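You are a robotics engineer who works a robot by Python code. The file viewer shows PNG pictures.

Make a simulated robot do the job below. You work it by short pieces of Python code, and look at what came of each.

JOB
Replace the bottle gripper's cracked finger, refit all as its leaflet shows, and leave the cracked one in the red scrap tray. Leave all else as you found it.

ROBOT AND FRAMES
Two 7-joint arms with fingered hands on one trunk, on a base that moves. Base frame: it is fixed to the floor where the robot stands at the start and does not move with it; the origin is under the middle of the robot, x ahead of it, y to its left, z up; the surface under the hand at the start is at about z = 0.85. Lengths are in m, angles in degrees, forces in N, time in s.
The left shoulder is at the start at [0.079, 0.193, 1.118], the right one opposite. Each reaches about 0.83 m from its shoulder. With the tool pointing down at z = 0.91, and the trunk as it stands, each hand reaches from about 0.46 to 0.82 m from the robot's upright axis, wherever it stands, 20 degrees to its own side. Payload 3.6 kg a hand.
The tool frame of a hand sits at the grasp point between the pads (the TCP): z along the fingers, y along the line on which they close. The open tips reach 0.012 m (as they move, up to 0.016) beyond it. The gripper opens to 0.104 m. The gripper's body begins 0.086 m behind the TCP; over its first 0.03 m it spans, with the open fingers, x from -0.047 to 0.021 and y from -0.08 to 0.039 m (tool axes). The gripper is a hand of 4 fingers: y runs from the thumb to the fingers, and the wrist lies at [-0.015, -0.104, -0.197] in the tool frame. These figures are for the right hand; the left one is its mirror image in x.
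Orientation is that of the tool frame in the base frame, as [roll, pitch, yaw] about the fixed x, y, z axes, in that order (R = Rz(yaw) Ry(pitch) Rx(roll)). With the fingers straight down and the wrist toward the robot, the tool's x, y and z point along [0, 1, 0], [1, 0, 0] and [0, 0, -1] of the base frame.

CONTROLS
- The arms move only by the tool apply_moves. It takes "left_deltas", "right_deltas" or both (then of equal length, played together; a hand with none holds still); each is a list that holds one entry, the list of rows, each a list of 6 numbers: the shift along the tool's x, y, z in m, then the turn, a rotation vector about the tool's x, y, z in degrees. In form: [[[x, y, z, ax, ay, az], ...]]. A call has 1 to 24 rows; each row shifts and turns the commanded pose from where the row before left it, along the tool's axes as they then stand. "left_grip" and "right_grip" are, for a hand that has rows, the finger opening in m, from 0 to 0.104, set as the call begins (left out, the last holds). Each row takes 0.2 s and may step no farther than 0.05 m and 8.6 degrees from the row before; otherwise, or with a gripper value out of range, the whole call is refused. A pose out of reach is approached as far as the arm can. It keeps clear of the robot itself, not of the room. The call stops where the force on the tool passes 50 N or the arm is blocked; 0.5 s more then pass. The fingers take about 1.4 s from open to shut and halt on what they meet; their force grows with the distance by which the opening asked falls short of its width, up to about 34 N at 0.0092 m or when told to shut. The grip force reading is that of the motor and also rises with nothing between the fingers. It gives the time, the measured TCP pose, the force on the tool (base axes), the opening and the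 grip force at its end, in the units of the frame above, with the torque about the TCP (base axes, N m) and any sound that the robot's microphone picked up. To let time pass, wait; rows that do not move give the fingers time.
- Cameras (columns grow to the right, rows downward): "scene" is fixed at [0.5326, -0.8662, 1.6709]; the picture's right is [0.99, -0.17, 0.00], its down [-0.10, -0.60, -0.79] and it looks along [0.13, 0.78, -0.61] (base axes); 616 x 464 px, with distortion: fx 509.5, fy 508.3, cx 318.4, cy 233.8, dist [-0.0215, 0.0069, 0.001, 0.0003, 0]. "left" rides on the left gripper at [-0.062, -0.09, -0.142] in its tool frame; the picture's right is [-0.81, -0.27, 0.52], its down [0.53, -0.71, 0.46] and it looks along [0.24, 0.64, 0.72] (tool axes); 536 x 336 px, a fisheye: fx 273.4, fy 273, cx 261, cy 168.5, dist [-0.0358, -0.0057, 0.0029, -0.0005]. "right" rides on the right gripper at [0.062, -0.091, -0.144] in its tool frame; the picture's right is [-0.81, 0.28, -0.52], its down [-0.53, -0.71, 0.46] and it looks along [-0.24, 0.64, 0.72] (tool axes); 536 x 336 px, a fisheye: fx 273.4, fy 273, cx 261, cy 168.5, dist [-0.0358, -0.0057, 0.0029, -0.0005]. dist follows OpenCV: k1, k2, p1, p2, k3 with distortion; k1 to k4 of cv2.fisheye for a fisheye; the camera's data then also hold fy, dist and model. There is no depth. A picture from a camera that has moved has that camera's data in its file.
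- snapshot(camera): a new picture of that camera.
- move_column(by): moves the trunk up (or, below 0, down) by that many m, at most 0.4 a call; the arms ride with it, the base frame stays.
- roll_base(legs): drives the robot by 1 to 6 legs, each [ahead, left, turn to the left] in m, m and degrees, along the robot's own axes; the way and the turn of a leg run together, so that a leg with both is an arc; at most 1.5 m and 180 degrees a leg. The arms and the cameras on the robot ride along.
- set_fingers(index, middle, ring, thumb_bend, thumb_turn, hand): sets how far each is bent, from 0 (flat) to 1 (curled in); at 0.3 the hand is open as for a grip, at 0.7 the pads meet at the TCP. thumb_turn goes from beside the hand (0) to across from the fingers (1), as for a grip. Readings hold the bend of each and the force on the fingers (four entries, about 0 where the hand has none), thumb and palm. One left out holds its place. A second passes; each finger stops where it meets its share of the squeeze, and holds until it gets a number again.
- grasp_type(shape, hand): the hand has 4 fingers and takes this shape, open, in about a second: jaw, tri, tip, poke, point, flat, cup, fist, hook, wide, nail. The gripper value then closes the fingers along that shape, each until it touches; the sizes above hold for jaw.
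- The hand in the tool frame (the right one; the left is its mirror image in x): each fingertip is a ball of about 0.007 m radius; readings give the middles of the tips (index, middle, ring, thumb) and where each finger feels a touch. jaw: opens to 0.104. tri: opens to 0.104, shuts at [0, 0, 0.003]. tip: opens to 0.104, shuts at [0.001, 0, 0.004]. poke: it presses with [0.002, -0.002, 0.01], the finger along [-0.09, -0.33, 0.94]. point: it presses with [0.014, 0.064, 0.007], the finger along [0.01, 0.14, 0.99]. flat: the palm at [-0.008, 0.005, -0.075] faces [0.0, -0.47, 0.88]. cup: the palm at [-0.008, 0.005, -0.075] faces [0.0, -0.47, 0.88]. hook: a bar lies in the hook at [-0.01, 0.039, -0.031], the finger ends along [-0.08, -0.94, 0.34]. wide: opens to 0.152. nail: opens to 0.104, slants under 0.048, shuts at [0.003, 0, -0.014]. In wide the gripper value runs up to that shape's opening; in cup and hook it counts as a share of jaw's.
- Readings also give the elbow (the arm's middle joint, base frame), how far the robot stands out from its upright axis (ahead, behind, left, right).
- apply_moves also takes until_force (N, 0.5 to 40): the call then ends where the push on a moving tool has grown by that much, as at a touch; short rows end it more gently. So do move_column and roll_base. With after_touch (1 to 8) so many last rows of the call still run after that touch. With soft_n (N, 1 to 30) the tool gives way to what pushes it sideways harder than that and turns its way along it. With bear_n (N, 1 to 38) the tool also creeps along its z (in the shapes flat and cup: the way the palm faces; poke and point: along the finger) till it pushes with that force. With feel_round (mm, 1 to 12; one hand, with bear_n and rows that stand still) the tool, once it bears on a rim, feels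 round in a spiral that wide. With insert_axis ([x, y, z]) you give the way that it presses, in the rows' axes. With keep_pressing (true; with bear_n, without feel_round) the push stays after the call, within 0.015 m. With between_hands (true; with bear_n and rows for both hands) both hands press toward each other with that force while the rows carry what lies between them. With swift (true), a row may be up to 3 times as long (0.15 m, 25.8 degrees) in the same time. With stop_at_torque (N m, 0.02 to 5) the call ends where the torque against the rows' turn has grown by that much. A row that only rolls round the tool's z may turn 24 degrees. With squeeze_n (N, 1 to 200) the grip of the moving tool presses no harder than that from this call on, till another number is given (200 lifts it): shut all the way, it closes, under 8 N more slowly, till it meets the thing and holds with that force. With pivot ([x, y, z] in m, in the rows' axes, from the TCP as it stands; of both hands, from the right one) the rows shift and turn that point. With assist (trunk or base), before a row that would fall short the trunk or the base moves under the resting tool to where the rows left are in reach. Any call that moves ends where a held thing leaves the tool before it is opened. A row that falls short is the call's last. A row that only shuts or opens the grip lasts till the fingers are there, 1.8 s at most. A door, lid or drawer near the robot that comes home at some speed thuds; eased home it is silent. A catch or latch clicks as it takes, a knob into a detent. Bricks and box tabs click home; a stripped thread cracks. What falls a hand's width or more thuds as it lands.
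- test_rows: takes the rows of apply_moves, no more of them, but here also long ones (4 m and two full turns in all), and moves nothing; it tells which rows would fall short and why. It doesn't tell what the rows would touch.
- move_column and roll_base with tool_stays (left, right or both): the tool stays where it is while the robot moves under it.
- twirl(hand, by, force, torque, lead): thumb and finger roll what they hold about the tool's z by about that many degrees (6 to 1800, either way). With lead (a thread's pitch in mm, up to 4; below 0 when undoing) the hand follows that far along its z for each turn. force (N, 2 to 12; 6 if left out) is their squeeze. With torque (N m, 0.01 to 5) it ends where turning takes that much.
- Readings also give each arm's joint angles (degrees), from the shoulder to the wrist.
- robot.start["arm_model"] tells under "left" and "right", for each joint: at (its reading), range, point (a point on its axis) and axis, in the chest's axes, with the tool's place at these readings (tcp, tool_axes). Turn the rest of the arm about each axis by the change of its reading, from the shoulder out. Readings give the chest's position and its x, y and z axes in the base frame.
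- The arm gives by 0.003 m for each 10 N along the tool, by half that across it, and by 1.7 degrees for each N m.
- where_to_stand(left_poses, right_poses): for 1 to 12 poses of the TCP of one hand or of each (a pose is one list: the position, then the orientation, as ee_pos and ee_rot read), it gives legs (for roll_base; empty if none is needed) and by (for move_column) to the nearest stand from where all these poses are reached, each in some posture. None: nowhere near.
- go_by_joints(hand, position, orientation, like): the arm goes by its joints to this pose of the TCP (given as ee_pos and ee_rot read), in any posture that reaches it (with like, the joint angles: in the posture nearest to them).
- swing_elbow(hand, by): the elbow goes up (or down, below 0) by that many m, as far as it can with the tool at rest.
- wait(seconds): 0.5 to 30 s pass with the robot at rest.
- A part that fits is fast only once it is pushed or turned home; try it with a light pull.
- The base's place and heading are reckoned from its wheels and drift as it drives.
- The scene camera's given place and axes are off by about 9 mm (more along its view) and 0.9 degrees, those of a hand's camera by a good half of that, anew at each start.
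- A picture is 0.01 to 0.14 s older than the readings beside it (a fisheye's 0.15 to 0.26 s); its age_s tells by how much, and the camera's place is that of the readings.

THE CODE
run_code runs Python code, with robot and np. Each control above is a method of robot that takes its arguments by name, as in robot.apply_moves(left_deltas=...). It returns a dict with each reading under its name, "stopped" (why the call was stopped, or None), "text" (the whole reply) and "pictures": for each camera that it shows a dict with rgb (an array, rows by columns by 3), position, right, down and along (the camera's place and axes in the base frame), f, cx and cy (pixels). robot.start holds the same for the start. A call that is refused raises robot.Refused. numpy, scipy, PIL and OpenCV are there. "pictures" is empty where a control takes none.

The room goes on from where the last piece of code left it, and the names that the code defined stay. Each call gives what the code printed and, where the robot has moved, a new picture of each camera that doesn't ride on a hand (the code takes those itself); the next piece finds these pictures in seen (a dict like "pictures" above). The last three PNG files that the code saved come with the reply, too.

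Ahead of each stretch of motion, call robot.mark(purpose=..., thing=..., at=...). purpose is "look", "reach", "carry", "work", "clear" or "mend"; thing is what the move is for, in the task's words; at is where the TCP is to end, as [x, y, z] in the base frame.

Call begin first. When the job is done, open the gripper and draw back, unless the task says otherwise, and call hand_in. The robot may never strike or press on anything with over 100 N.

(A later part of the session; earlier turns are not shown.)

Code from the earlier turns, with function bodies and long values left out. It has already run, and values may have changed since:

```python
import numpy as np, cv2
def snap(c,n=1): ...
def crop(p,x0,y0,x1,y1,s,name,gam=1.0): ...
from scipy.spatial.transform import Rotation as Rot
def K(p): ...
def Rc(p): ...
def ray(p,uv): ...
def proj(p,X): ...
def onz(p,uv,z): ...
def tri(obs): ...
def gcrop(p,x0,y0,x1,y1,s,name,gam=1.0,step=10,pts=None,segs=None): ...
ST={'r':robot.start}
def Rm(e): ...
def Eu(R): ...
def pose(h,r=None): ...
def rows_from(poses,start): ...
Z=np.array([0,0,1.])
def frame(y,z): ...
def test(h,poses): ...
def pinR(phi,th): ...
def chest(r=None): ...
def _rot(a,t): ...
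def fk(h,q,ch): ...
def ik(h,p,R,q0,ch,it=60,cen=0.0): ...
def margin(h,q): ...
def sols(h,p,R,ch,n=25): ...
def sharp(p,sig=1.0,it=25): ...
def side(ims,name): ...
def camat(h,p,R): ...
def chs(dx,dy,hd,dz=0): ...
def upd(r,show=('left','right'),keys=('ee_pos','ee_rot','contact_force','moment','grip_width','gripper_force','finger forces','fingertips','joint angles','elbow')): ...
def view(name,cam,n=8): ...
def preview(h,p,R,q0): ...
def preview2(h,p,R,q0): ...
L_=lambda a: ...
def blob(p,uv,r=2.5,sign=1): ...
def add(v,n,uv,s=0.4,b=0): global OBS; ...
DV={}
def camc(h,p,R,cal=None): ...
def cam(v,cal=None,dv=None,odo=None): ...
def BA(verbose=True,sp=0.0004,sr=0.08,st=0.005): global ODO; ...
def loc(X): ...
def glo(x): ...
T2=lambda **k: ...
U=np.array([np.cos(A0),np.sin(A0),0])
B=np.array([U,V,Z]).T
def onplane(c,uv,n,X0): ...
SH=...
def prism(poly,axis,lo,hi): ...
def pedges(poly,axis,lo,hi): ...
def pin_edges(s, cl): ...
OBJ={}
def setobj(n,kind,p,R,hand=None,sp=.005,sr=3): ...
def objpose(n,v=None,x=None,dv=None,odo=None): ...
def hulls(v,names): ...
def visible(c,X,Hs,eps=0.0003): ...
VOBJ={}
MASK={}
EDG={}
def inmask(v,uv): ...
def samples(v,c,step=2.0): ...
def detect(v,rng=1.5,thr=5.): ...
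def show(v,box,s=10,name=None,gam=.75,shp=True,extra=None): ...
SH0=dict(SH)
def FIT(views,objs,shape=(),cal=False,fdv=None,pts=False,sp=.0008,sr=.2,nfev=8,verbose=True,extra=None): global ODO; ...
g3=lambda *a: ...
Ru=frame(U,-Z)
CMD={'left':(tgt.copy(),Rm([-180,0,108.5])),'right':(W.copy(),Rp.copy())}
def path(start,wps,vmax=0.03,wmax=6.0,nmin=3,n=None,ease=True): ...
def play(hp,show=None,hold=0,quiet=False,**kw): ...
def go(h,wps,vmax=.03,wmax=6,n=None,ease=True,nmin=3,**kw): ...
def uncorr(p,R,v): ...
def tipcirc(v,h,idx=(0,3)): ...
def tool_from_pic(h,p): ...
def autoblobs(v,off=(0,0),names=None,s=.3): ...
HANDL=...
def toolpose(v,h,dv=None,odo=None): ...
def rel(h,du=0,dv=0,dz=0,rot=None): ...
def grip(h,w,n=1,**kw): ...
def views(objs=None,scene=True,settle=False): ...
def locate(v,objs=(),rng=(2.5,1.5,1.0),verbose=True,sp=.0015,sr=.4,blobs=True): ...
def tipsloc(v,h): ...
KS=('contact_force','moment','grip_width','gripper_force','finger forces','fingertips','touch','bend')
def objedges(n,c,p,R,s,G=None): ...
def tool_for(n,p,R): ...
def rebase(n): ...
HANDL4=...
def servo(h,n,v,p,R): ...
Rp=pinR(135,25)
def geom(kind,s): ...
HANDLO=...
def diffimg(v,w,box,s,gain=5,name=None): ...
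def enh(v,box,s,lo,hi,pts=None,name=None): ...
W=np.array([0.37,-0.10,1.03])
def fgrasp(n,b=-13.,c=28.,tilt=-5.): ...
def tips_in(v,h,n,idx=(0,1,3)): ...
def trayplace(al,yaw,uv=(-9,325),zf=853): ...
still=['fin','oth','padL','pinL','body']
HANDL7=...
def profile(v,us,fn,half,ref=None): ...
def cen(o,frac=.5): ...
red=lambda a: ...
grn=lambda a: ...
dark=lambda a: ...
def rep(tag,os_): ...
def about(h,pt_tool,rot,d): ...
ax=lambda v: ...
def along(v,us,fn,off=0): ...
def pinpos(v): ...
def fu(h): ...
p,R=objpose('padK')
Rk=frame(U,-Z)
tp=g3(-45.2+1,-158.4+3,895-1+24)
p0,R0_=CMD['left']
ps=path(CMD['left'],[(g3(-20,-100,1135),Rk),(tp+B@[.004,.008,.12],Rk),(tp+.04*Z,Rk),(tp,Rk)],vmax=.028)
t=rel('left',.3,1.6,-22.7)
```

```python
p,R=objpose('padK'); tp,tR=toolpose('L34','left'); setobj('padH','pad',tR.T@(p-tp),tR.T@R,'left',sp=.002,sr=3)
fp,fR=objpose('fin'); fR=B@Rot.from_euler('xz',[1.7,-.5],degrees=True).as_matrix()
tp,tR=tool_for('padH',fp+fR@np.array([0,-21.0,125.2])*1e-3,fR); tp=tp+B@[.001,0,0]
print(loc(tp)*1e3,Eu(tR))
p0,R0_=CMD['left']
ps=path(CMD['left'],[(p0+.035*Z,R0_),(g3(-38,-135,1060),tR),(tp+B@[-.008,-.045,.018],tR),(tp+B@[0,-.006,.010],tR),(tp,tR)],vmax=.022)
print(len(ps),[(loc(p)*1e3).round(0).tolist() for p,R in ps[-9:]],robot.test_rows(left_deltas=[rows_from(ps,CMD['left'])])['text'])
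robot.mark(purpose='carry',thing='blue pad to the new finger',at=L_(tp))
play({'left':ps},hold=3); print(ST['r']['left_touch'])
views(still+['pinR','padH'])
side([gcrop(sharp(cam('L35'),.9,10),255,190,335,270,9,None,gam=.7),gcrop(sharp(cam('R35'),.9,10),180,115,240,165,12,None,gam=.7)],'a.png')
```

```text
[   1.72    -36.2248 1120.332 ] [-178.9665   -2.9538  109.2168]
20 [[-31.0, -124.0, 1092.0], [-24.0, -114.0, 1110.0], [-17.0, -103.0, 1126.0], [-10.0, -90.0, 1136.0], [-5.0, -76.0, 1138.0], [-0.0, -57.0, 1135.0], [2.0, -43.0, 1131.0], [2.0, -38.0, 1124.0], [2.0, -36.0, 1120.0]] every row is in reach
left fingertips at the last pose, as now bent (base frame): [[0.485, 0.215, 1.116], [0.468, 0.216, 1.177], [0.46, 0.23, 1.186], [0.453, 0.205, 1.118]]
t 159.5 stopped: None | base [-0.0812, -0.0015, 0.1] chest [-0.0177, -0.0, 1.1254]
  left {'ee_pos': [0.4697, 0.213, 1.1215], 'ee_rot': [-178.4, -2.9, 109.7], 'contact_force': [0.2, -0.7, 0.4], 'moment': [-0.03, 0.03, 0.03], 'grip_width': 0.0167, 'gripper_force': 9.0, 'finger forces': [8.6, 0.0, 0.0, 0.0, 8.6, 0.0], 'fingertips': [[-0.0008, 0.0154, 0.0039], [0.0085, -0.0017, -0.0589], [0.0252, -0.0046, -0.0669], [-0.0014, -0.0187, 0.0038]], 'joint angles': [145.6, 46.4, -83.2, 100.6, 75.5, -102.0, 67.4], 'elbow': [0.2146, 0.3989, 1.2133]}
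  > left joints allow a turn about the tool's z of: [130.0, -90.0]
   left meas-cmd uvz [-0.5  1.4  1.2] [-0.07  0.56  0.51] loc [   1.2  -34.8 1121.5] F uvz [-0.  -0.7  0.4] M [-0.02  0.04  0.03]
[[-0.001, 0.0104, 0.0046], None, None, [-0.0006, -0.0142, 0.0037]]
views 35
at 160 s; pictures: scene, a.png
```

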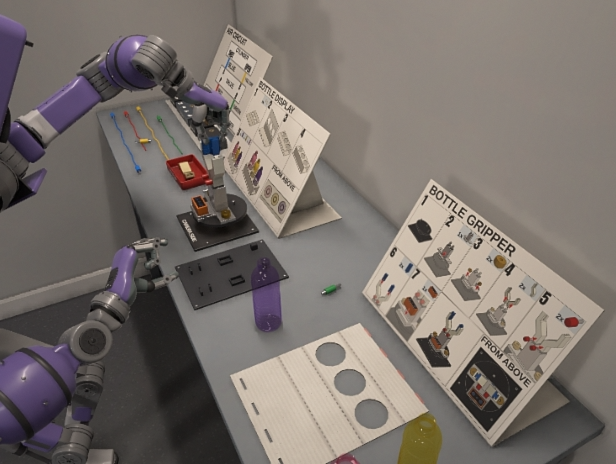

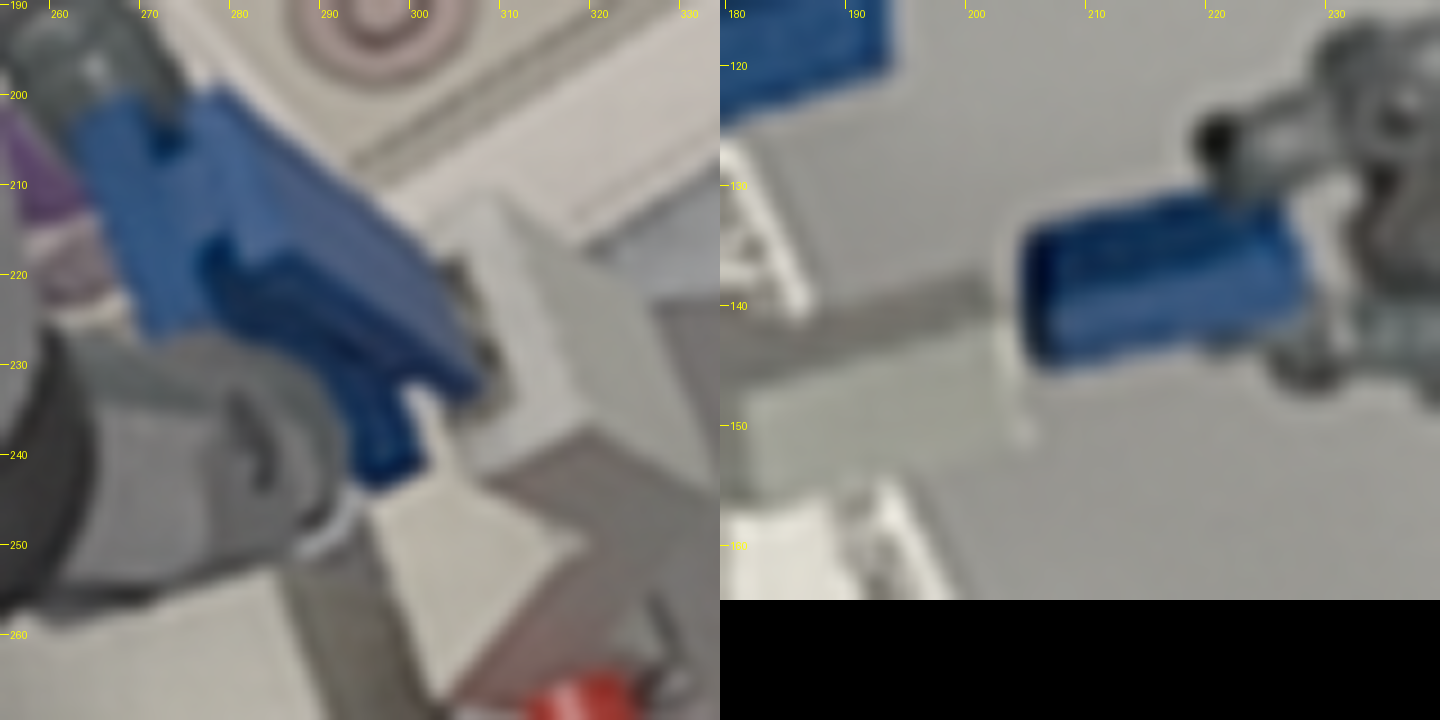

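```python
new=dict(sn=5.,s1=3.5,s2=8.3,sw=8.4); SH.update(new); SH0.update(new)
_geom2=geom
def geom(kind,s):
    E,Cx=_geom2(kind,s)
    if kind=='finger':
        b=-s['b2']; c=s['c3']; P=[(s['sn'],b),(s['sn'],b-s['s1']),(s['sw'],b-s['s1']),(s['sw'],b-s['s2']),(-s['sw'],b-s['s2']),(-s['sw'],b-s['s1']),(-s['sn'],b-s['s1']),(-s['sn'],b)]
        E=np.r_[E,np.array([((*P[i],c),(*P[i+1],c)) for i in range(7)])]
    return E,Cx
# slot size and pad profile from the closest earlier pictures
setobj('t13','finger',*objpose('old'),sp=.002,sr=2); setobj('t18','finger',*objpose('new'),sp=.002,sr=2); setobj('t17','finger',*objpose('new'),sp=.002,sr=2); setobj('t20','finger',*objpose('newH','L20'),sp=.002,sr=2)
p,R=objpose('fin'); OBJ['t13'].update(p=p,R=R)
keep={v:(list(VOBJ[v]),EDG.get(v)) for v in('L13','L17','L18','L20')}
for v in keep: VOBJ[v]=['t'+v[1:]]
for g in(2,1.5,1.2):
    for v in keep: detect(v,g,thr=4)
    FIT(list(keep),['t13','t17','t18','t20'],shape=['sn','s1','s2','sw','b2','b3','d'],fdv=[],verbose=g==1.2)
side([show(v,bx,13,gam=.7) for v,bx in(('L13',(236,146,280,200)),('L17',(286,195,325,242)),('L20',(232,146,276,200)))],'a.png')
```

```text
rms 0.66 621
  t13 [ -0.3 -15.4 998.1] [ 1.5 -0.4 -0.6] sd [0.5 0.4 0.9] [0.2 0.3 0.2]
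  t17 [  33.8 -226.8  872.6] [ 2.4  0.1 -0.3] sd [0.5 0.6 1.7] [0.2 0.3 0.3]
  t18 [  34.3 -226.5  870. ] [ 2.9 -0.2  0.8] sd [0.4 0.5 0.9] [0.2 0.2 0.2]
  t20 [   0.4  -14.7 1026.1] [ 1.2 -1.2  1.9] sd [0.5 0.5 0.9] [0.2 0.3 0.2]
{'sn': np.float64(4.0), 's1': np.float64(3.1), 's2': np.float64(7.2), 'sw': np.float64(7.9), 'b2': np.float64(22.4), 'b3': np.float64(34.8), 'd': np.float64(13.0)}
at 160 s; pictures: a.png
```

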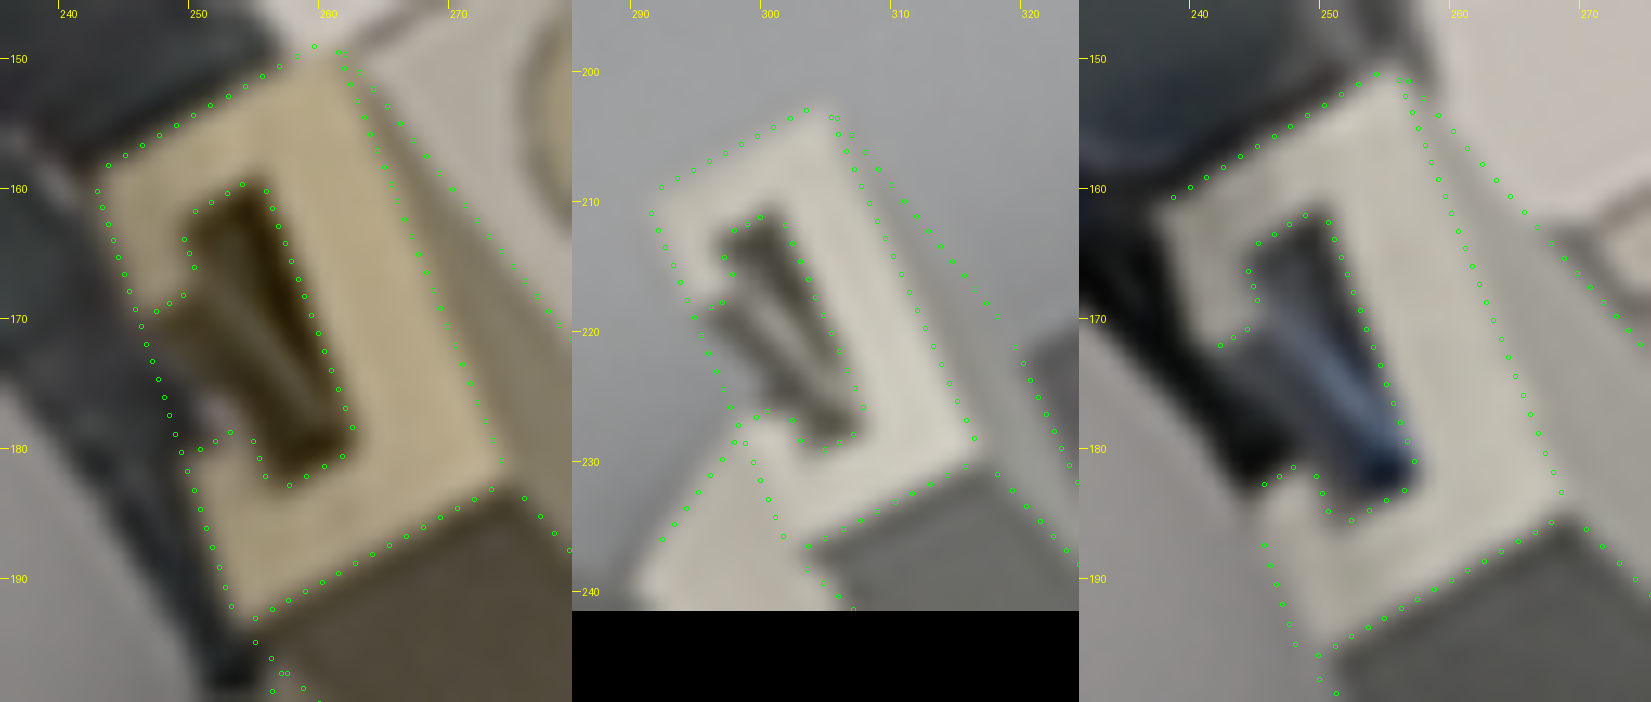

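```python
MASK['L35']=[[(0,120),(90,140),(185,98),(215,105),(262,160),(276,194),(264,197),(258,222),(282,224),(292,234),(293,246),(284,254),(262,262),(245,264),(200,250),(150,290),(100,336),(0,336)]]
MASK['R35']=[[(217,122),(235,110),(250,150),(226,149),(219,144),(229,142),(229,133),(220,133)]]
rebase('fin'); OBJ['fin'].update(sp=.001,sr=1.); rebase('padH'); OBJ['padH'].update(sp=.002,sr=5)
print(autoblobs('L35'),autoblobs('R35')); DV['R35']=DV['R34'].copy()
for v in('L35','R35'): VOBJ[v]=still+['pinR']
locate('R35',verbose=False); 
VOBJ['L35']=still+['pinR','padH']; VOBJ['R35']=still+['pinR','padH']
for g in(3,2,1.5,1.0):
    for v in('L35','R35'): detect(v,g,thr=4)
    FIT(['R35','L35'],['fin','padH'],shape=['pn','pf','nw','fw','pw','pt'] if g<2 else [],verbose=g==1.0,sp=.0012,sr=.3)
def padrel(v):
    p,R=objpose('padH',v); fp,fR=objpose('fin'); fl=p+R@np.array([0,-SH['pn']-SH['pf']/2,-SH['ph']])*1e-3
    e=(fl-fp)@fR*1e3-[0,-SH['b2']-(SH['s1']+SH['s2'])/2,SH['c3']]; return e.round(2),np.degrees(Rot.from_matrix(fR.T@R).as_rotvec()).round(1)
print(padrel('L35'))
side([show('L35',(255,190,335,270),10,gam=.7),show('R35',(180,115,240,165),12,gam=.7)],'a.png')
```

```text
[('bLF', [-0.0, 0.2]), ('bRF', [0.1, 0.3]), ('bRR', [-0.3, 0.6]), ('kLF', [0.1, 0.4]), ('kLR', [-0.4, 0.3]), ('kRF', [0.3, -0.2]), ('ring0', [-0.3, 0.7]), ('ring1', [-0.3, 0.6]), ('ring2', [-0.5, 0.4])] [('bRF', [0.4, 0.6]), ('bRR', [0.9, 0.3]), ('kLF', [0.3, 0.7]), ('kRF', [0.7, -0.2]), ('ring0', [0.4, 0.1]), ('ring1', [0.1, 0.3]), ('ring2', [0.2, 0.2])]
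rms 0.66 680
 dv R35 [-1.1 -1.   0.1] [0.02 0.09 0.05]
 dv L35 [-0.1 -2.3 -0.6] [ 0.37 -0.11 -0.08]
  fin [  1.  -15.4 996.6] [ 1.4  0.2 -1.4] sd [0.2 0.2 0.2] [0.2 0.2 0.3]
  padH [   0.6  -41.5 1122.1] [3.2 1.4 1.9] sd [0.2 0.4 0.5] [0.4 0.3 0.6]
{'pn': np.float64(3.8), 'pf': np.float64(3.6), 'nw': np.float64(4.0), 'fw': np.float64(7.7), 'pw': np.float64(11.6), 'pt': np.float64(5.9)}
(array([-0.76,  0.23,  7.83]), array([1.8, 1.3, 3.3]))
at 160 s; pictures: a.png
```

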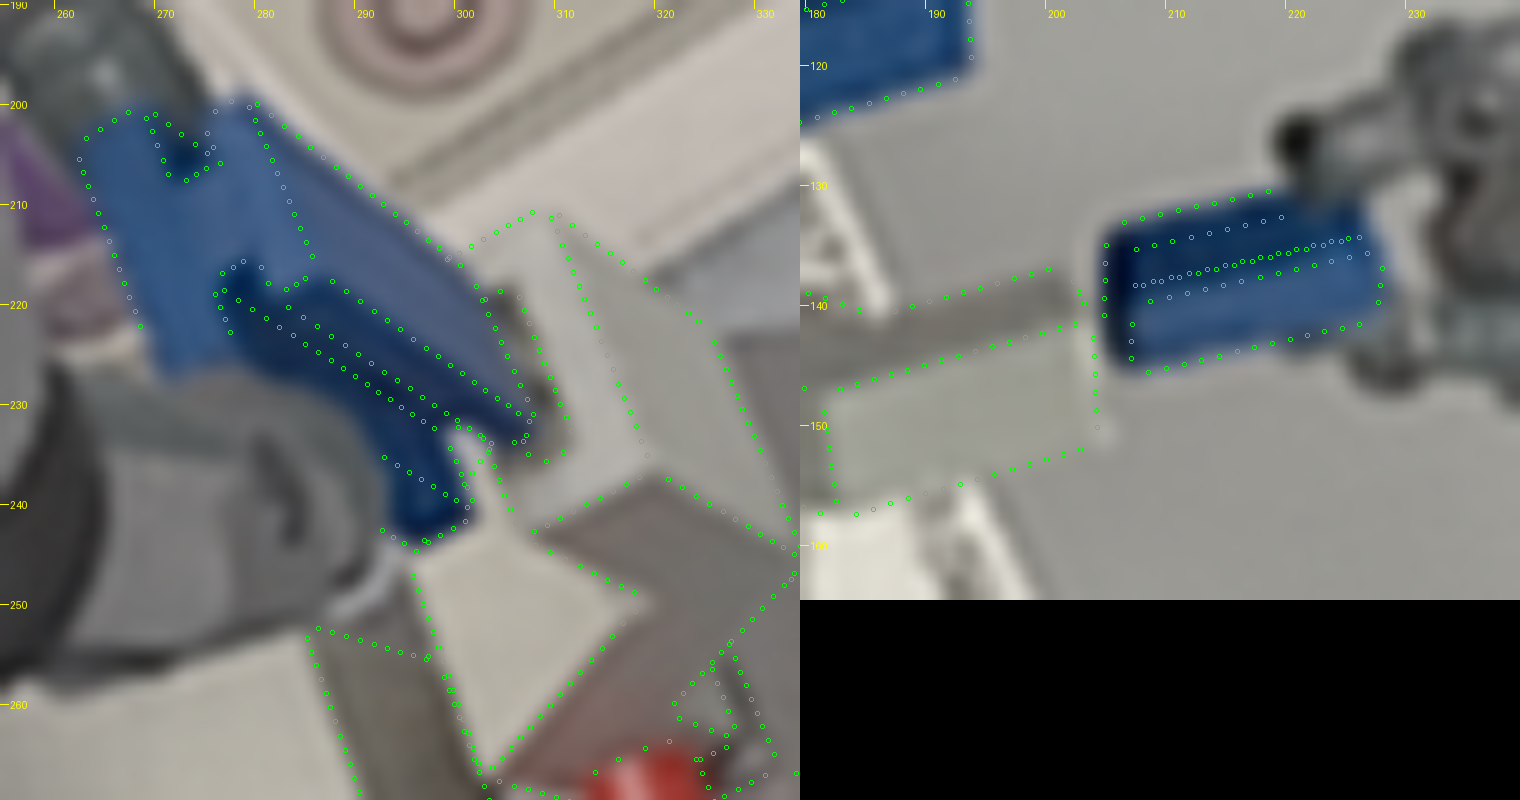

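```python
def padtarget(h,da=0,db=0,rot=(0,0,0)):
    fp,fR=objpose('fin'); R=fR@Rot.from_rotvec(np.radians(rot)).as_matrix()
    X=fp+fR@np.array([da,db-SH['b2']-(SH['s1']+SH['s2'])/2,SH['c3']+h])*1e-3
    return X-R@np.array([0,-SH['pn']-SH['pf']/2,-SH['ph']])*1e-3,R
def measure_pad(k,fin=True):
    Lv,Rv_=f'L{k}',f'R{k}'; MASK[Lv]=MASK['L35']; DV[Rv_]=DV['R35'].copy()
    c=cam(Rv_); p,R=toolpose(Rv_,'left'); d=proj(c,p)[0]-proj(cam('R35'),toolpose('R35','left')[0])[0]; MASK[Rv_]=[(np.array(MASK['R35'][0])+d).tolist()]
    autoblobs(Lv); autoblobs(Rv_); rebase('padH')
    for g in(2,1.5,1.0,1.0):
        for v in(Lv,Rv_): detect(v,g,thr=4)
        FIT([Rv_,Lv],(['fin'] if fin else [])+['padH'],verbose=False,sp=.0012,sr=.3)
    p,R=objpose('fin'); print('fin',(loc(p)*1e3).round(1),np.degrees(Rot.from_matrix(B.T@R).as_rotvec()).round(1),'pad rel',padrel(Lv))
    side([show(Lv,(255,190,335,270),10,gam=.7),show(Rv_,(180,115,240,165),12,gam=.7)],'a.png')
    gcrop(sharp(cam(Lv),.9,12),285,205,325,250,20,'b.png',gam=.7)
t=servo('left','padH','L35',*padtarget(2.3))
robot.mark(purpose='carry',thing='blue pad into the slot',at=L_(t[0]))
go('left',[t],n=4,hold=2); print(ST['r']['left_touch'])
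views(); measure_pad(36)
```

```text
t 160.8 stopped: None | base [-0.0812, -0.0015, 0.1] chest [-0.0177, -0.0, 1.1254]
  left {'ee_pos': [0.4712, 0.2121, 1.1145], 'ee_rot': [-179.8, -1.1, 106.2], 'contact_force': [0.6, -0.7, 0.0], 'moment': [-0.02, 0.03, -0.02], 'grip_width': 0.0167, 'gripper_force': 9.2, 'finger forces': [8.6, 0.0, 0.0, 0.1, 8.6, 0.0], 'fingertips': [[-0.0008, 0.0154, 0.0039], [0.0085, -0.0017, -0.0589], [0.0252, -0.0046, -0.0669], [-0.0014, -0.0187, 0.0038]], 'joint angles': [144.2, 49.1, -82.2, 103.3, 75.0, -98.3, 65.7], 'elbow': [0.2079, 0.4084, 1.2063]}
  > left joints allow a turn about the tool's z of: [130.0, -100.0]
   left meas-cmd uvz [ 0.2 -1.  -0.1] [-0.    0.4   0.26] loc [   2.4  -36.1 1114.5] F uvz [ 0.4 -0.9  0. ] M [-0.01  0.03 -0.02]
[[-0.0005, 0.0097, 0.0042], None, None, [-0.001, -0.0141, 0.003]]
views 36
fin [  0.8 -15.7 996.7] [ 1.4  0.2 -1.5] pad rel (array([ 0.24, -0.91,  2.25]), array([-0. , -0.1, -0.2]))
at 161 s; pictures: scene, a.png, b.png
```

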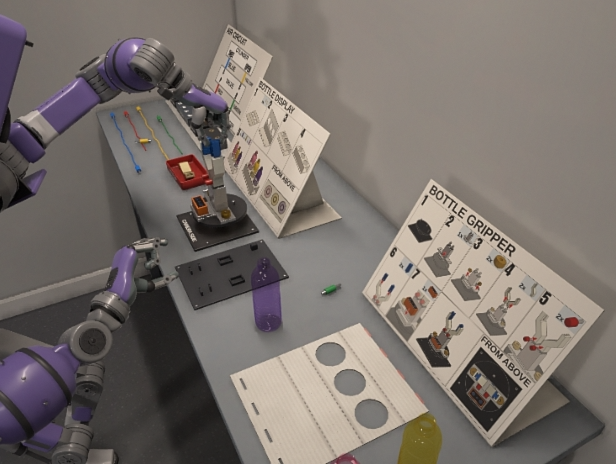

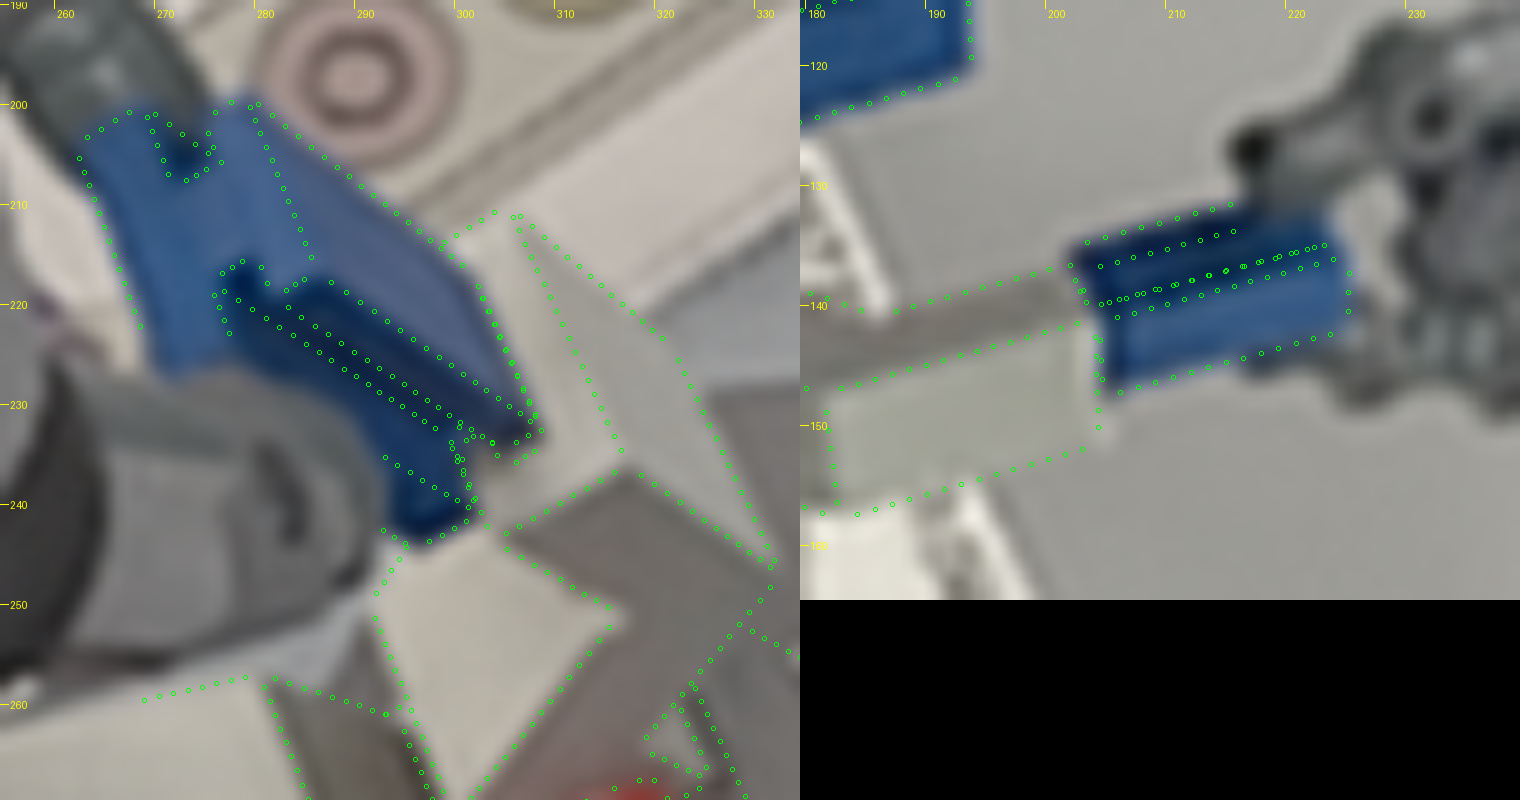

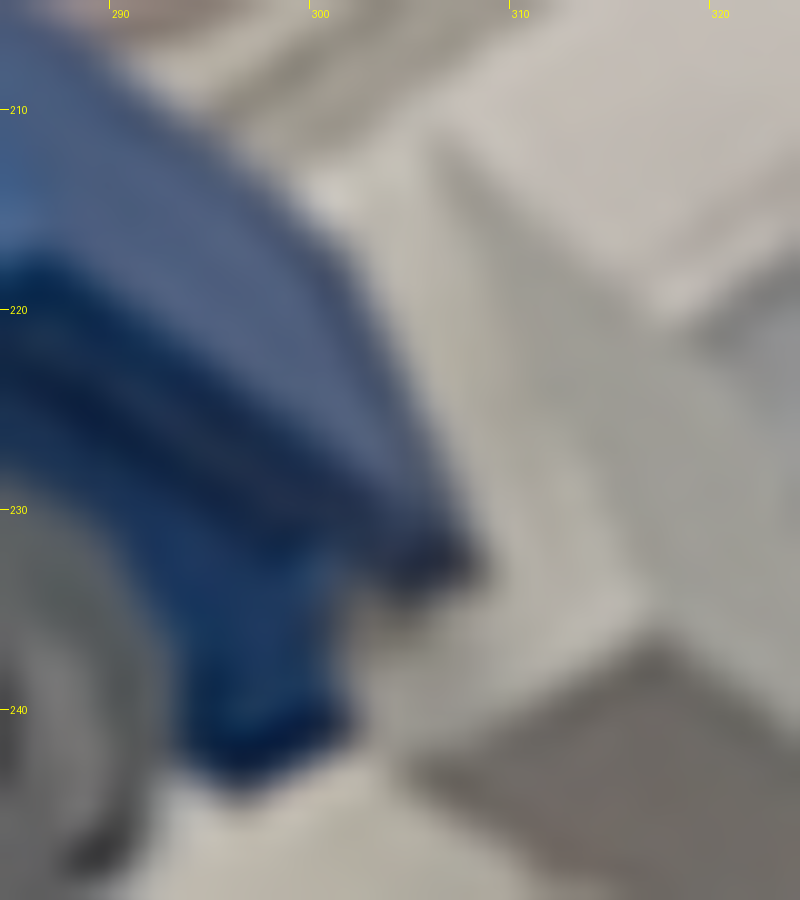

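```python
z0=pose('left')[0][2]
hs=[1.8,1.2,0.2,-.8,-2,-4,-7,-10.5,-14,-17.5,-21,-24.5,-27,-29,-31,-33]
ps=[servo('left','padH','L36',*padtarget(h,db=(-.3 if h>1.5 else .1))) for h in hs]
robot.mark(purpose='work',thing='blue pad into the slot',at=L_(ps[-3][0]))
play({'left':ps},until_force=2.0)
upd(robot.wait(seconds=.5),['left'],keys=KS+('ee_pos',)); print('down',(z0-pose('left')[0][2])*1e3)
views(); 
side([gcrop(sharp(cam('L37'),.9,10),255,190,335,270,9,None,gam=.7),gcrop(sharp(cam('R37'),.9,10),170,105,235,165,11,None,gam=.7)],'a.png')
```

```text
t 164.8 stopped: stopped in row 16 (left hand): the force on the tool changed by as much as was asked; the commanded pose now lies on the row's line, as far along as the tool got | base [-0.0812, -0.0015, 0.1] chest [-0.0155, 0.0002, 1.1225]
  left {'ee_pos': [0.4702, 0.2132, 1.0823], 'ee_rot': [-179.9, -1.1, 106.3], 'contact_force': [-0.1, -0.1, 1.6], 'moment': [0.02, -0.01, 0.02], 'grip_width': 0.018, 'gripper_force': 8.9, 'finger forces': [9.2, 0.0, 0.0, 0.1, 8.9, 0.0], 'fingertips': [[-0.0008, 0.0154, 0.0039], [0.0085, -0.0017, -0.0589], [0.0252, -0.0046, -0.0669], [-0.0001, -0.0192, 0.0028]], 'joint angles': [142.8, 51.1, -85.1, 107.0, 73.4, -95.2, 68.3], 'elbow': [0.201, 0.4159, 1.1916]}
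  > left joints allow a turn about the tool's z of: [140.0, -110.0]
  > stopped in row 16 (left hand): the force on the tool changed by as much as was asked; the commanded pose now lies on the row's line, as far along as the tool got
   left meas-cmd uvz [-0.1 -1.5  3. ] [-0.04  0.18  0.14] loc [   1.8  -34.8 1082.3] F uvz [-0.1 -0.1  1.6] M [ 0.02 -0.02  0.02]
t 165.3 stopped: None | base [-0.0812, -0.0015, 0.1] chest [-0.0155, 0.0002, 1.1225]
  left {'contact_force': [0.3, -0.3, 1.0], 'moment': [-0.04, 0.02, 0.01], 'grip_width': 0.018, 'gripper_force': 9.2, 'finger forces': [9.1, 0.0, 0.0, 0.2, 9.1, 0.0], 'fingertips': [[-0.0008, 0.0154, 0.0039], [0.0085, -0.0017, -0.0589], [0.0252, -0.0046, -0.0669], [-0.0001, -0.0192, 0.0028]], 'touch': [[-0.0008, 0.0096, 0.0037], None, None, [0.0002, -0.0141, 0.0031]], 'bend': [0.63, 1.0, 1.0, 0.61, 1.0], 'ee_pos': [0.4702, 0.2132, 1.0823]}
down 32.2
views 37
at 166 s; pictures: scene, a.png
```

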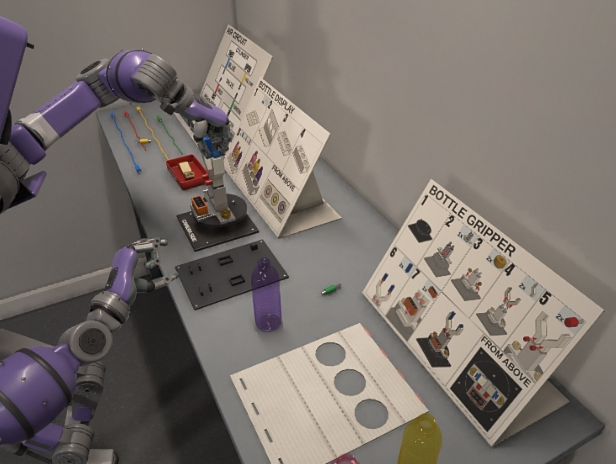

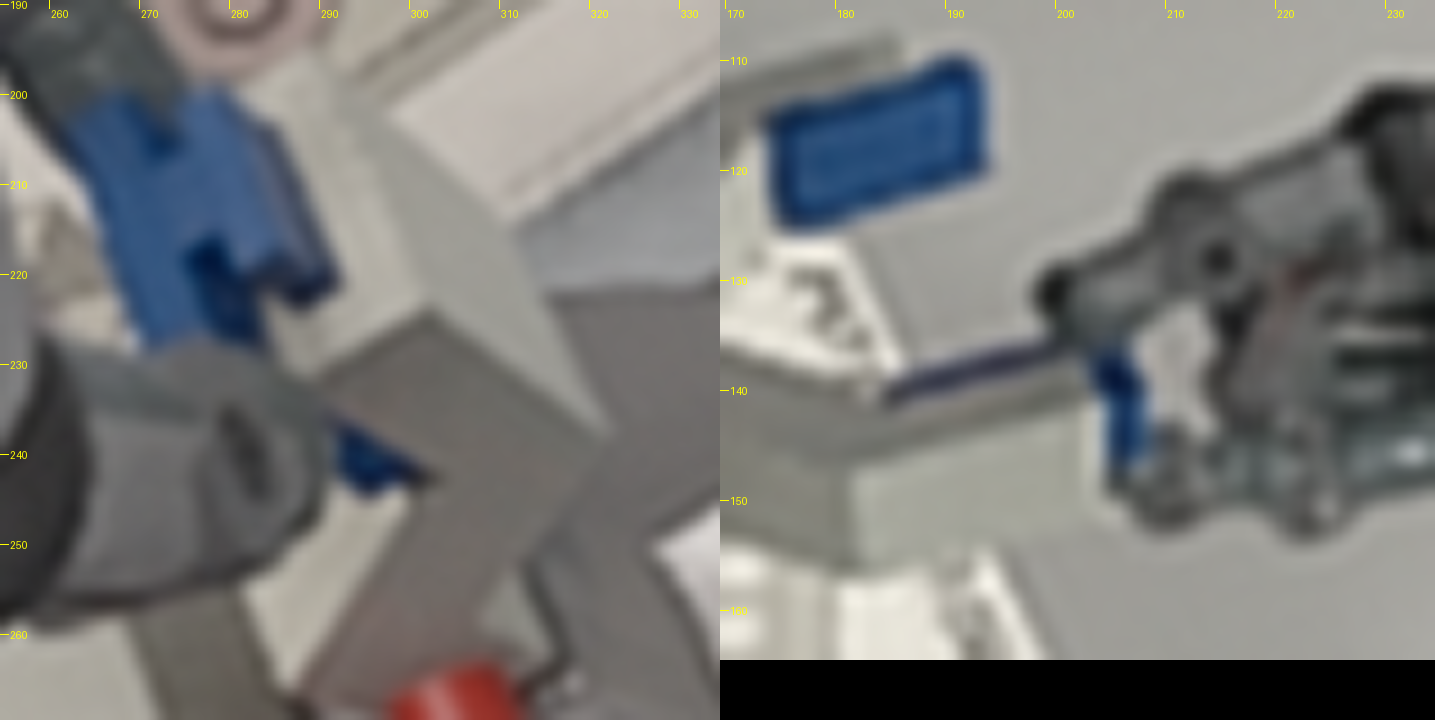

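```python
robot.mark(purpose='work',thing='blue pad pressed home',at=L_(CMD['left'][0]))
play({'left':[rel('left',0,0,-.8),rel('left',0,0,-1.6)]},hold=2)
print('down',(z0-pose('left')[0][2])*1e3,ST['r']['left_touch'])
end=(g3(-40,-20,1190),Ru)
robot.mark(purpose='clear',thing='blue pad',at=L_(end[0]))
play({'left':[rel('left',0,0,.8),rel('left',0,0,1.2)]},left_grip=0.05,hold=2,quiet=True)
print(ST['r']['left_grip_width'],ST['r']['left_touch'])
p0,R0_=CMD['left']
go('left',[(p0+.035*Z,R0_),end],vmax=.018,hold=2)
views(still+['pinR'],settle=True)
p,R=objpose('padR'); setobj('padF','pad',g3(1,-39.5,1084.5),B,sp=.002,sr=2)
MASK['L38']=[HANDL7]; MASK['R38']=[]; DV['R38']=DV['R35'].copy()
for v in('L38','R38','S38'): VOBJ[v]=still+['pinR','padF']
autoblobs('L38');autoblobs('R38'); rebase('fin'); rebase('pinR'); OBJ['pinR'].update(sp=.002,sr=2)
for g in(2,1.5,1.0):
    for v in('L38','R38'): detect(v,g,thr=4)
    FIT(['R38','L38'],['fin','padF','pinR','padL','oth','pinL'],verbose=g==1.0,sp=.0012,sr=.3)
print('pin',pinpos('S38'),'was',pinpos('S9'))
side([gcrop(cam(v),160,130,250,245,8,None,gam=.8) for v in('S0','S38')],'a.png')
gcrop(sharp(cam('L38'),.9,10),230,160,420,330,6,'b.png',gam=.8)
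gcrop(sharp(cam('R38'),.9,10),95,60,225,190,8,'c.png',gam=.8)
```

```text
t 167.2 stopped: None | base [-0.0812, -0.0015, 0.1] chest [-0.0156, 0.0001, 1.1225]
  left {'ee_pos': [0.4699, 0.2134, 1.0825], 'ee_rot': [-179.9, -1.1, 106.3], 'contact_force': [0.1, -0.1, 3.3], 'moment': [0.03, 0.01, -0.02], 'grip_width': 0.0182, 'gripper_force': 8.9, 'finger forces': [9.6, 0.0, 0.2, 0.0, 9.6, 0.0], 'fingertips': [[-0.0008, 0.0154, 0.0039], [0.0085, -0.0017, -0.0589], [0.0252, -0.0046, -0.0669], [-0.0001, -0.0192, 0.0028]], 'joint angles': [142.7, 51.2, -85.1, 107.1, 73.3, -95.2, 68.4], 'elbow': [0.2031, 0.417, 1.1899]}
  > left joints allow a turn about the tool's z of: [140.0, -110.0]
   left meas-cmd uvz [-0.2  0.3  1.8] [0. 0. 0.] loc [   1.5  -34.5 1082.5] F uvz [ 0.1 -0.1  3.3] M [ 0.03  0.   -0.02]
down 32.00000000000003 [[-0.0003, 0.0097, 0.0045], None, None, [0.0002, -0.0138, 0.0026]]
Traceback (most recent call last):
  File "code78", line 8, in <module>
    print(ST['r']['left_grip_width'],ST['r']['left_touch'])
                                     ~~~~~~~^^^^^^^^^^^^^^
KeyError: 'left_touch'
at 169 s; pictures: scene
```

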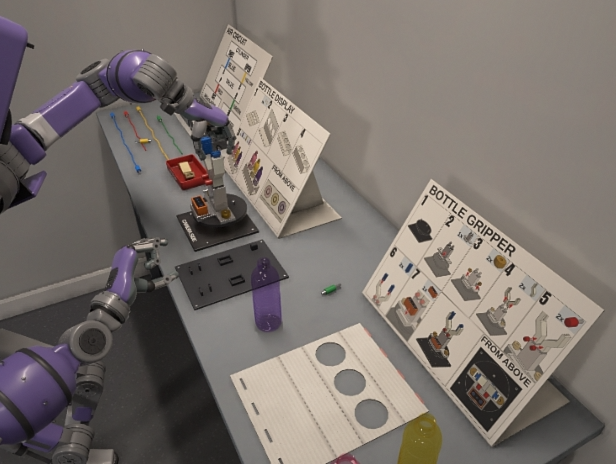

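```python
print(ST['r']['left_grip_width'])
p0,R0_=CMD['left']
go('left',[(p0+.035*Z,R0_),end],vmax=.018,hold=2)
views(still+['pinR'],settle=True)
setobj('padF','pad',g3(1,-39.5,1084.5),B,sp=.002,sr=2)
MASK['L38']=[HANDL7]; MASK['R38']=[]; DV['R38']=DV['R35'].copy()
for v in('L38','R38','S38'): VOBJ[v]=still+['pinR','padF']
autoblobs('L38');autoblobs('R38'); rebase('fin'); rebase('pinR'); OBJ['pinR'].update(sp=.002,sr=2)
for g in(2,1.5,1.0):
    for v in('L38','R38'): detect(v,g,thr=4)
    FIT(['R38','L38'],['fin','padF','pinR','padL','oth','pinL'],verbose=g==1.0,sp=.0012,sr=.3)
print('pin',pinpos('S38'),'was',pinpos('S9'))
side([gcrop(cam(v),160,130,250,245,8,None,gam=.8) for v in('S0','S38')],'a.png')
gcrop(sharp(cam('L38'),.9,10),180,140,420,330,5,'b.png',gam=.8)
gcrop(sharp(cam('R38'),.9,10),95,60,225,190,8,'c.png',gam=.8)
```

```text
0.049
t 171.7 stopped: None | base [-0.0812, -0.0015, 0.1] chest [-0.0155, 0.0002, 1.123]
  left {'ee_pos': [0.4251, 0.2158, 1.1904], 'ee_rot': [-179.8, -0.5, 108.3], 'contact_force': [0.3, 0.6, -1.0], 'moment': [0.01, -0.01, 0.02], 'grip_width': 0.049, 'gripper_force': 0.1, 'finger forces': [0.1, 0.0, 0.0, 0.1, 0.0, 0.0], 'fingertips': [[-0.0008, 0.0318, 0.0034], [0.0081, -0.0038, -0.0472], [0.0256, -0.0075, -0.0554], [-0.0001, -0.0335, 0.003]], 'joint angles': [154.0, 48.2, -78.7, 101.7, 82.7, -107.9, 66.2], 'elbow': [0.1896, 0.4051, 1.2387]}
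  > left joints allow a turn about the tool's z of: [130.0, -40.0]
   left meas-cmd uvz [-0.3  1.8  0.4] [0.5  0.2  0.05] loc [ -40.3  -18.2 1190.4] F uvz [ 0.5  0.5 -1. ] M [ 0.01 -0.01  0.02]
views 38
rms 0.76 527
 dv R38 [ 1.7  1.  -1.8] [ 0.   -0.11 -0.02]
 dv L38 [ 0.9 -2.5 -0.9] [ 0.22 -0.11 -0.01]
  fin [  1.5 -15.2 995.1] [ 1.8 -0.2 -1. ] sd [0.3 0.4 0.3] [0.3 0.3 0.5]
  padF [   1.3  -39.5 1081.7] [ 1.3 -0.5 -1.6] sd [0.4 0.5 0.5] [0.8 0.7 0.9]
  pinR [-12.3 -14.9 992.9] [-0.4 -3.6 -1.6] sd [0.4 0.5 0.5] [2. 2. 2.]
  padL [   0.7   40.4 1081. ] [   1.5   -1.6 -179.8] sd [1.7 3.2 0.8] [1.5 1.2 1.5]
  oth [  1.3  16.  994.4] [  1.6   4.1 178.6] sd [0.3 0.4 0.4] [0.6 0.5 0.7]
  pinL [-12.   16.2 992.2] [-0.  -0.5  0.1] sd [0.3 0.5 0.5] [1. 1. 1.]
pin -11.972727304253626 was -11.240000152587767
at 172 s; pictures: scene, a.png, b.png, c.png
```

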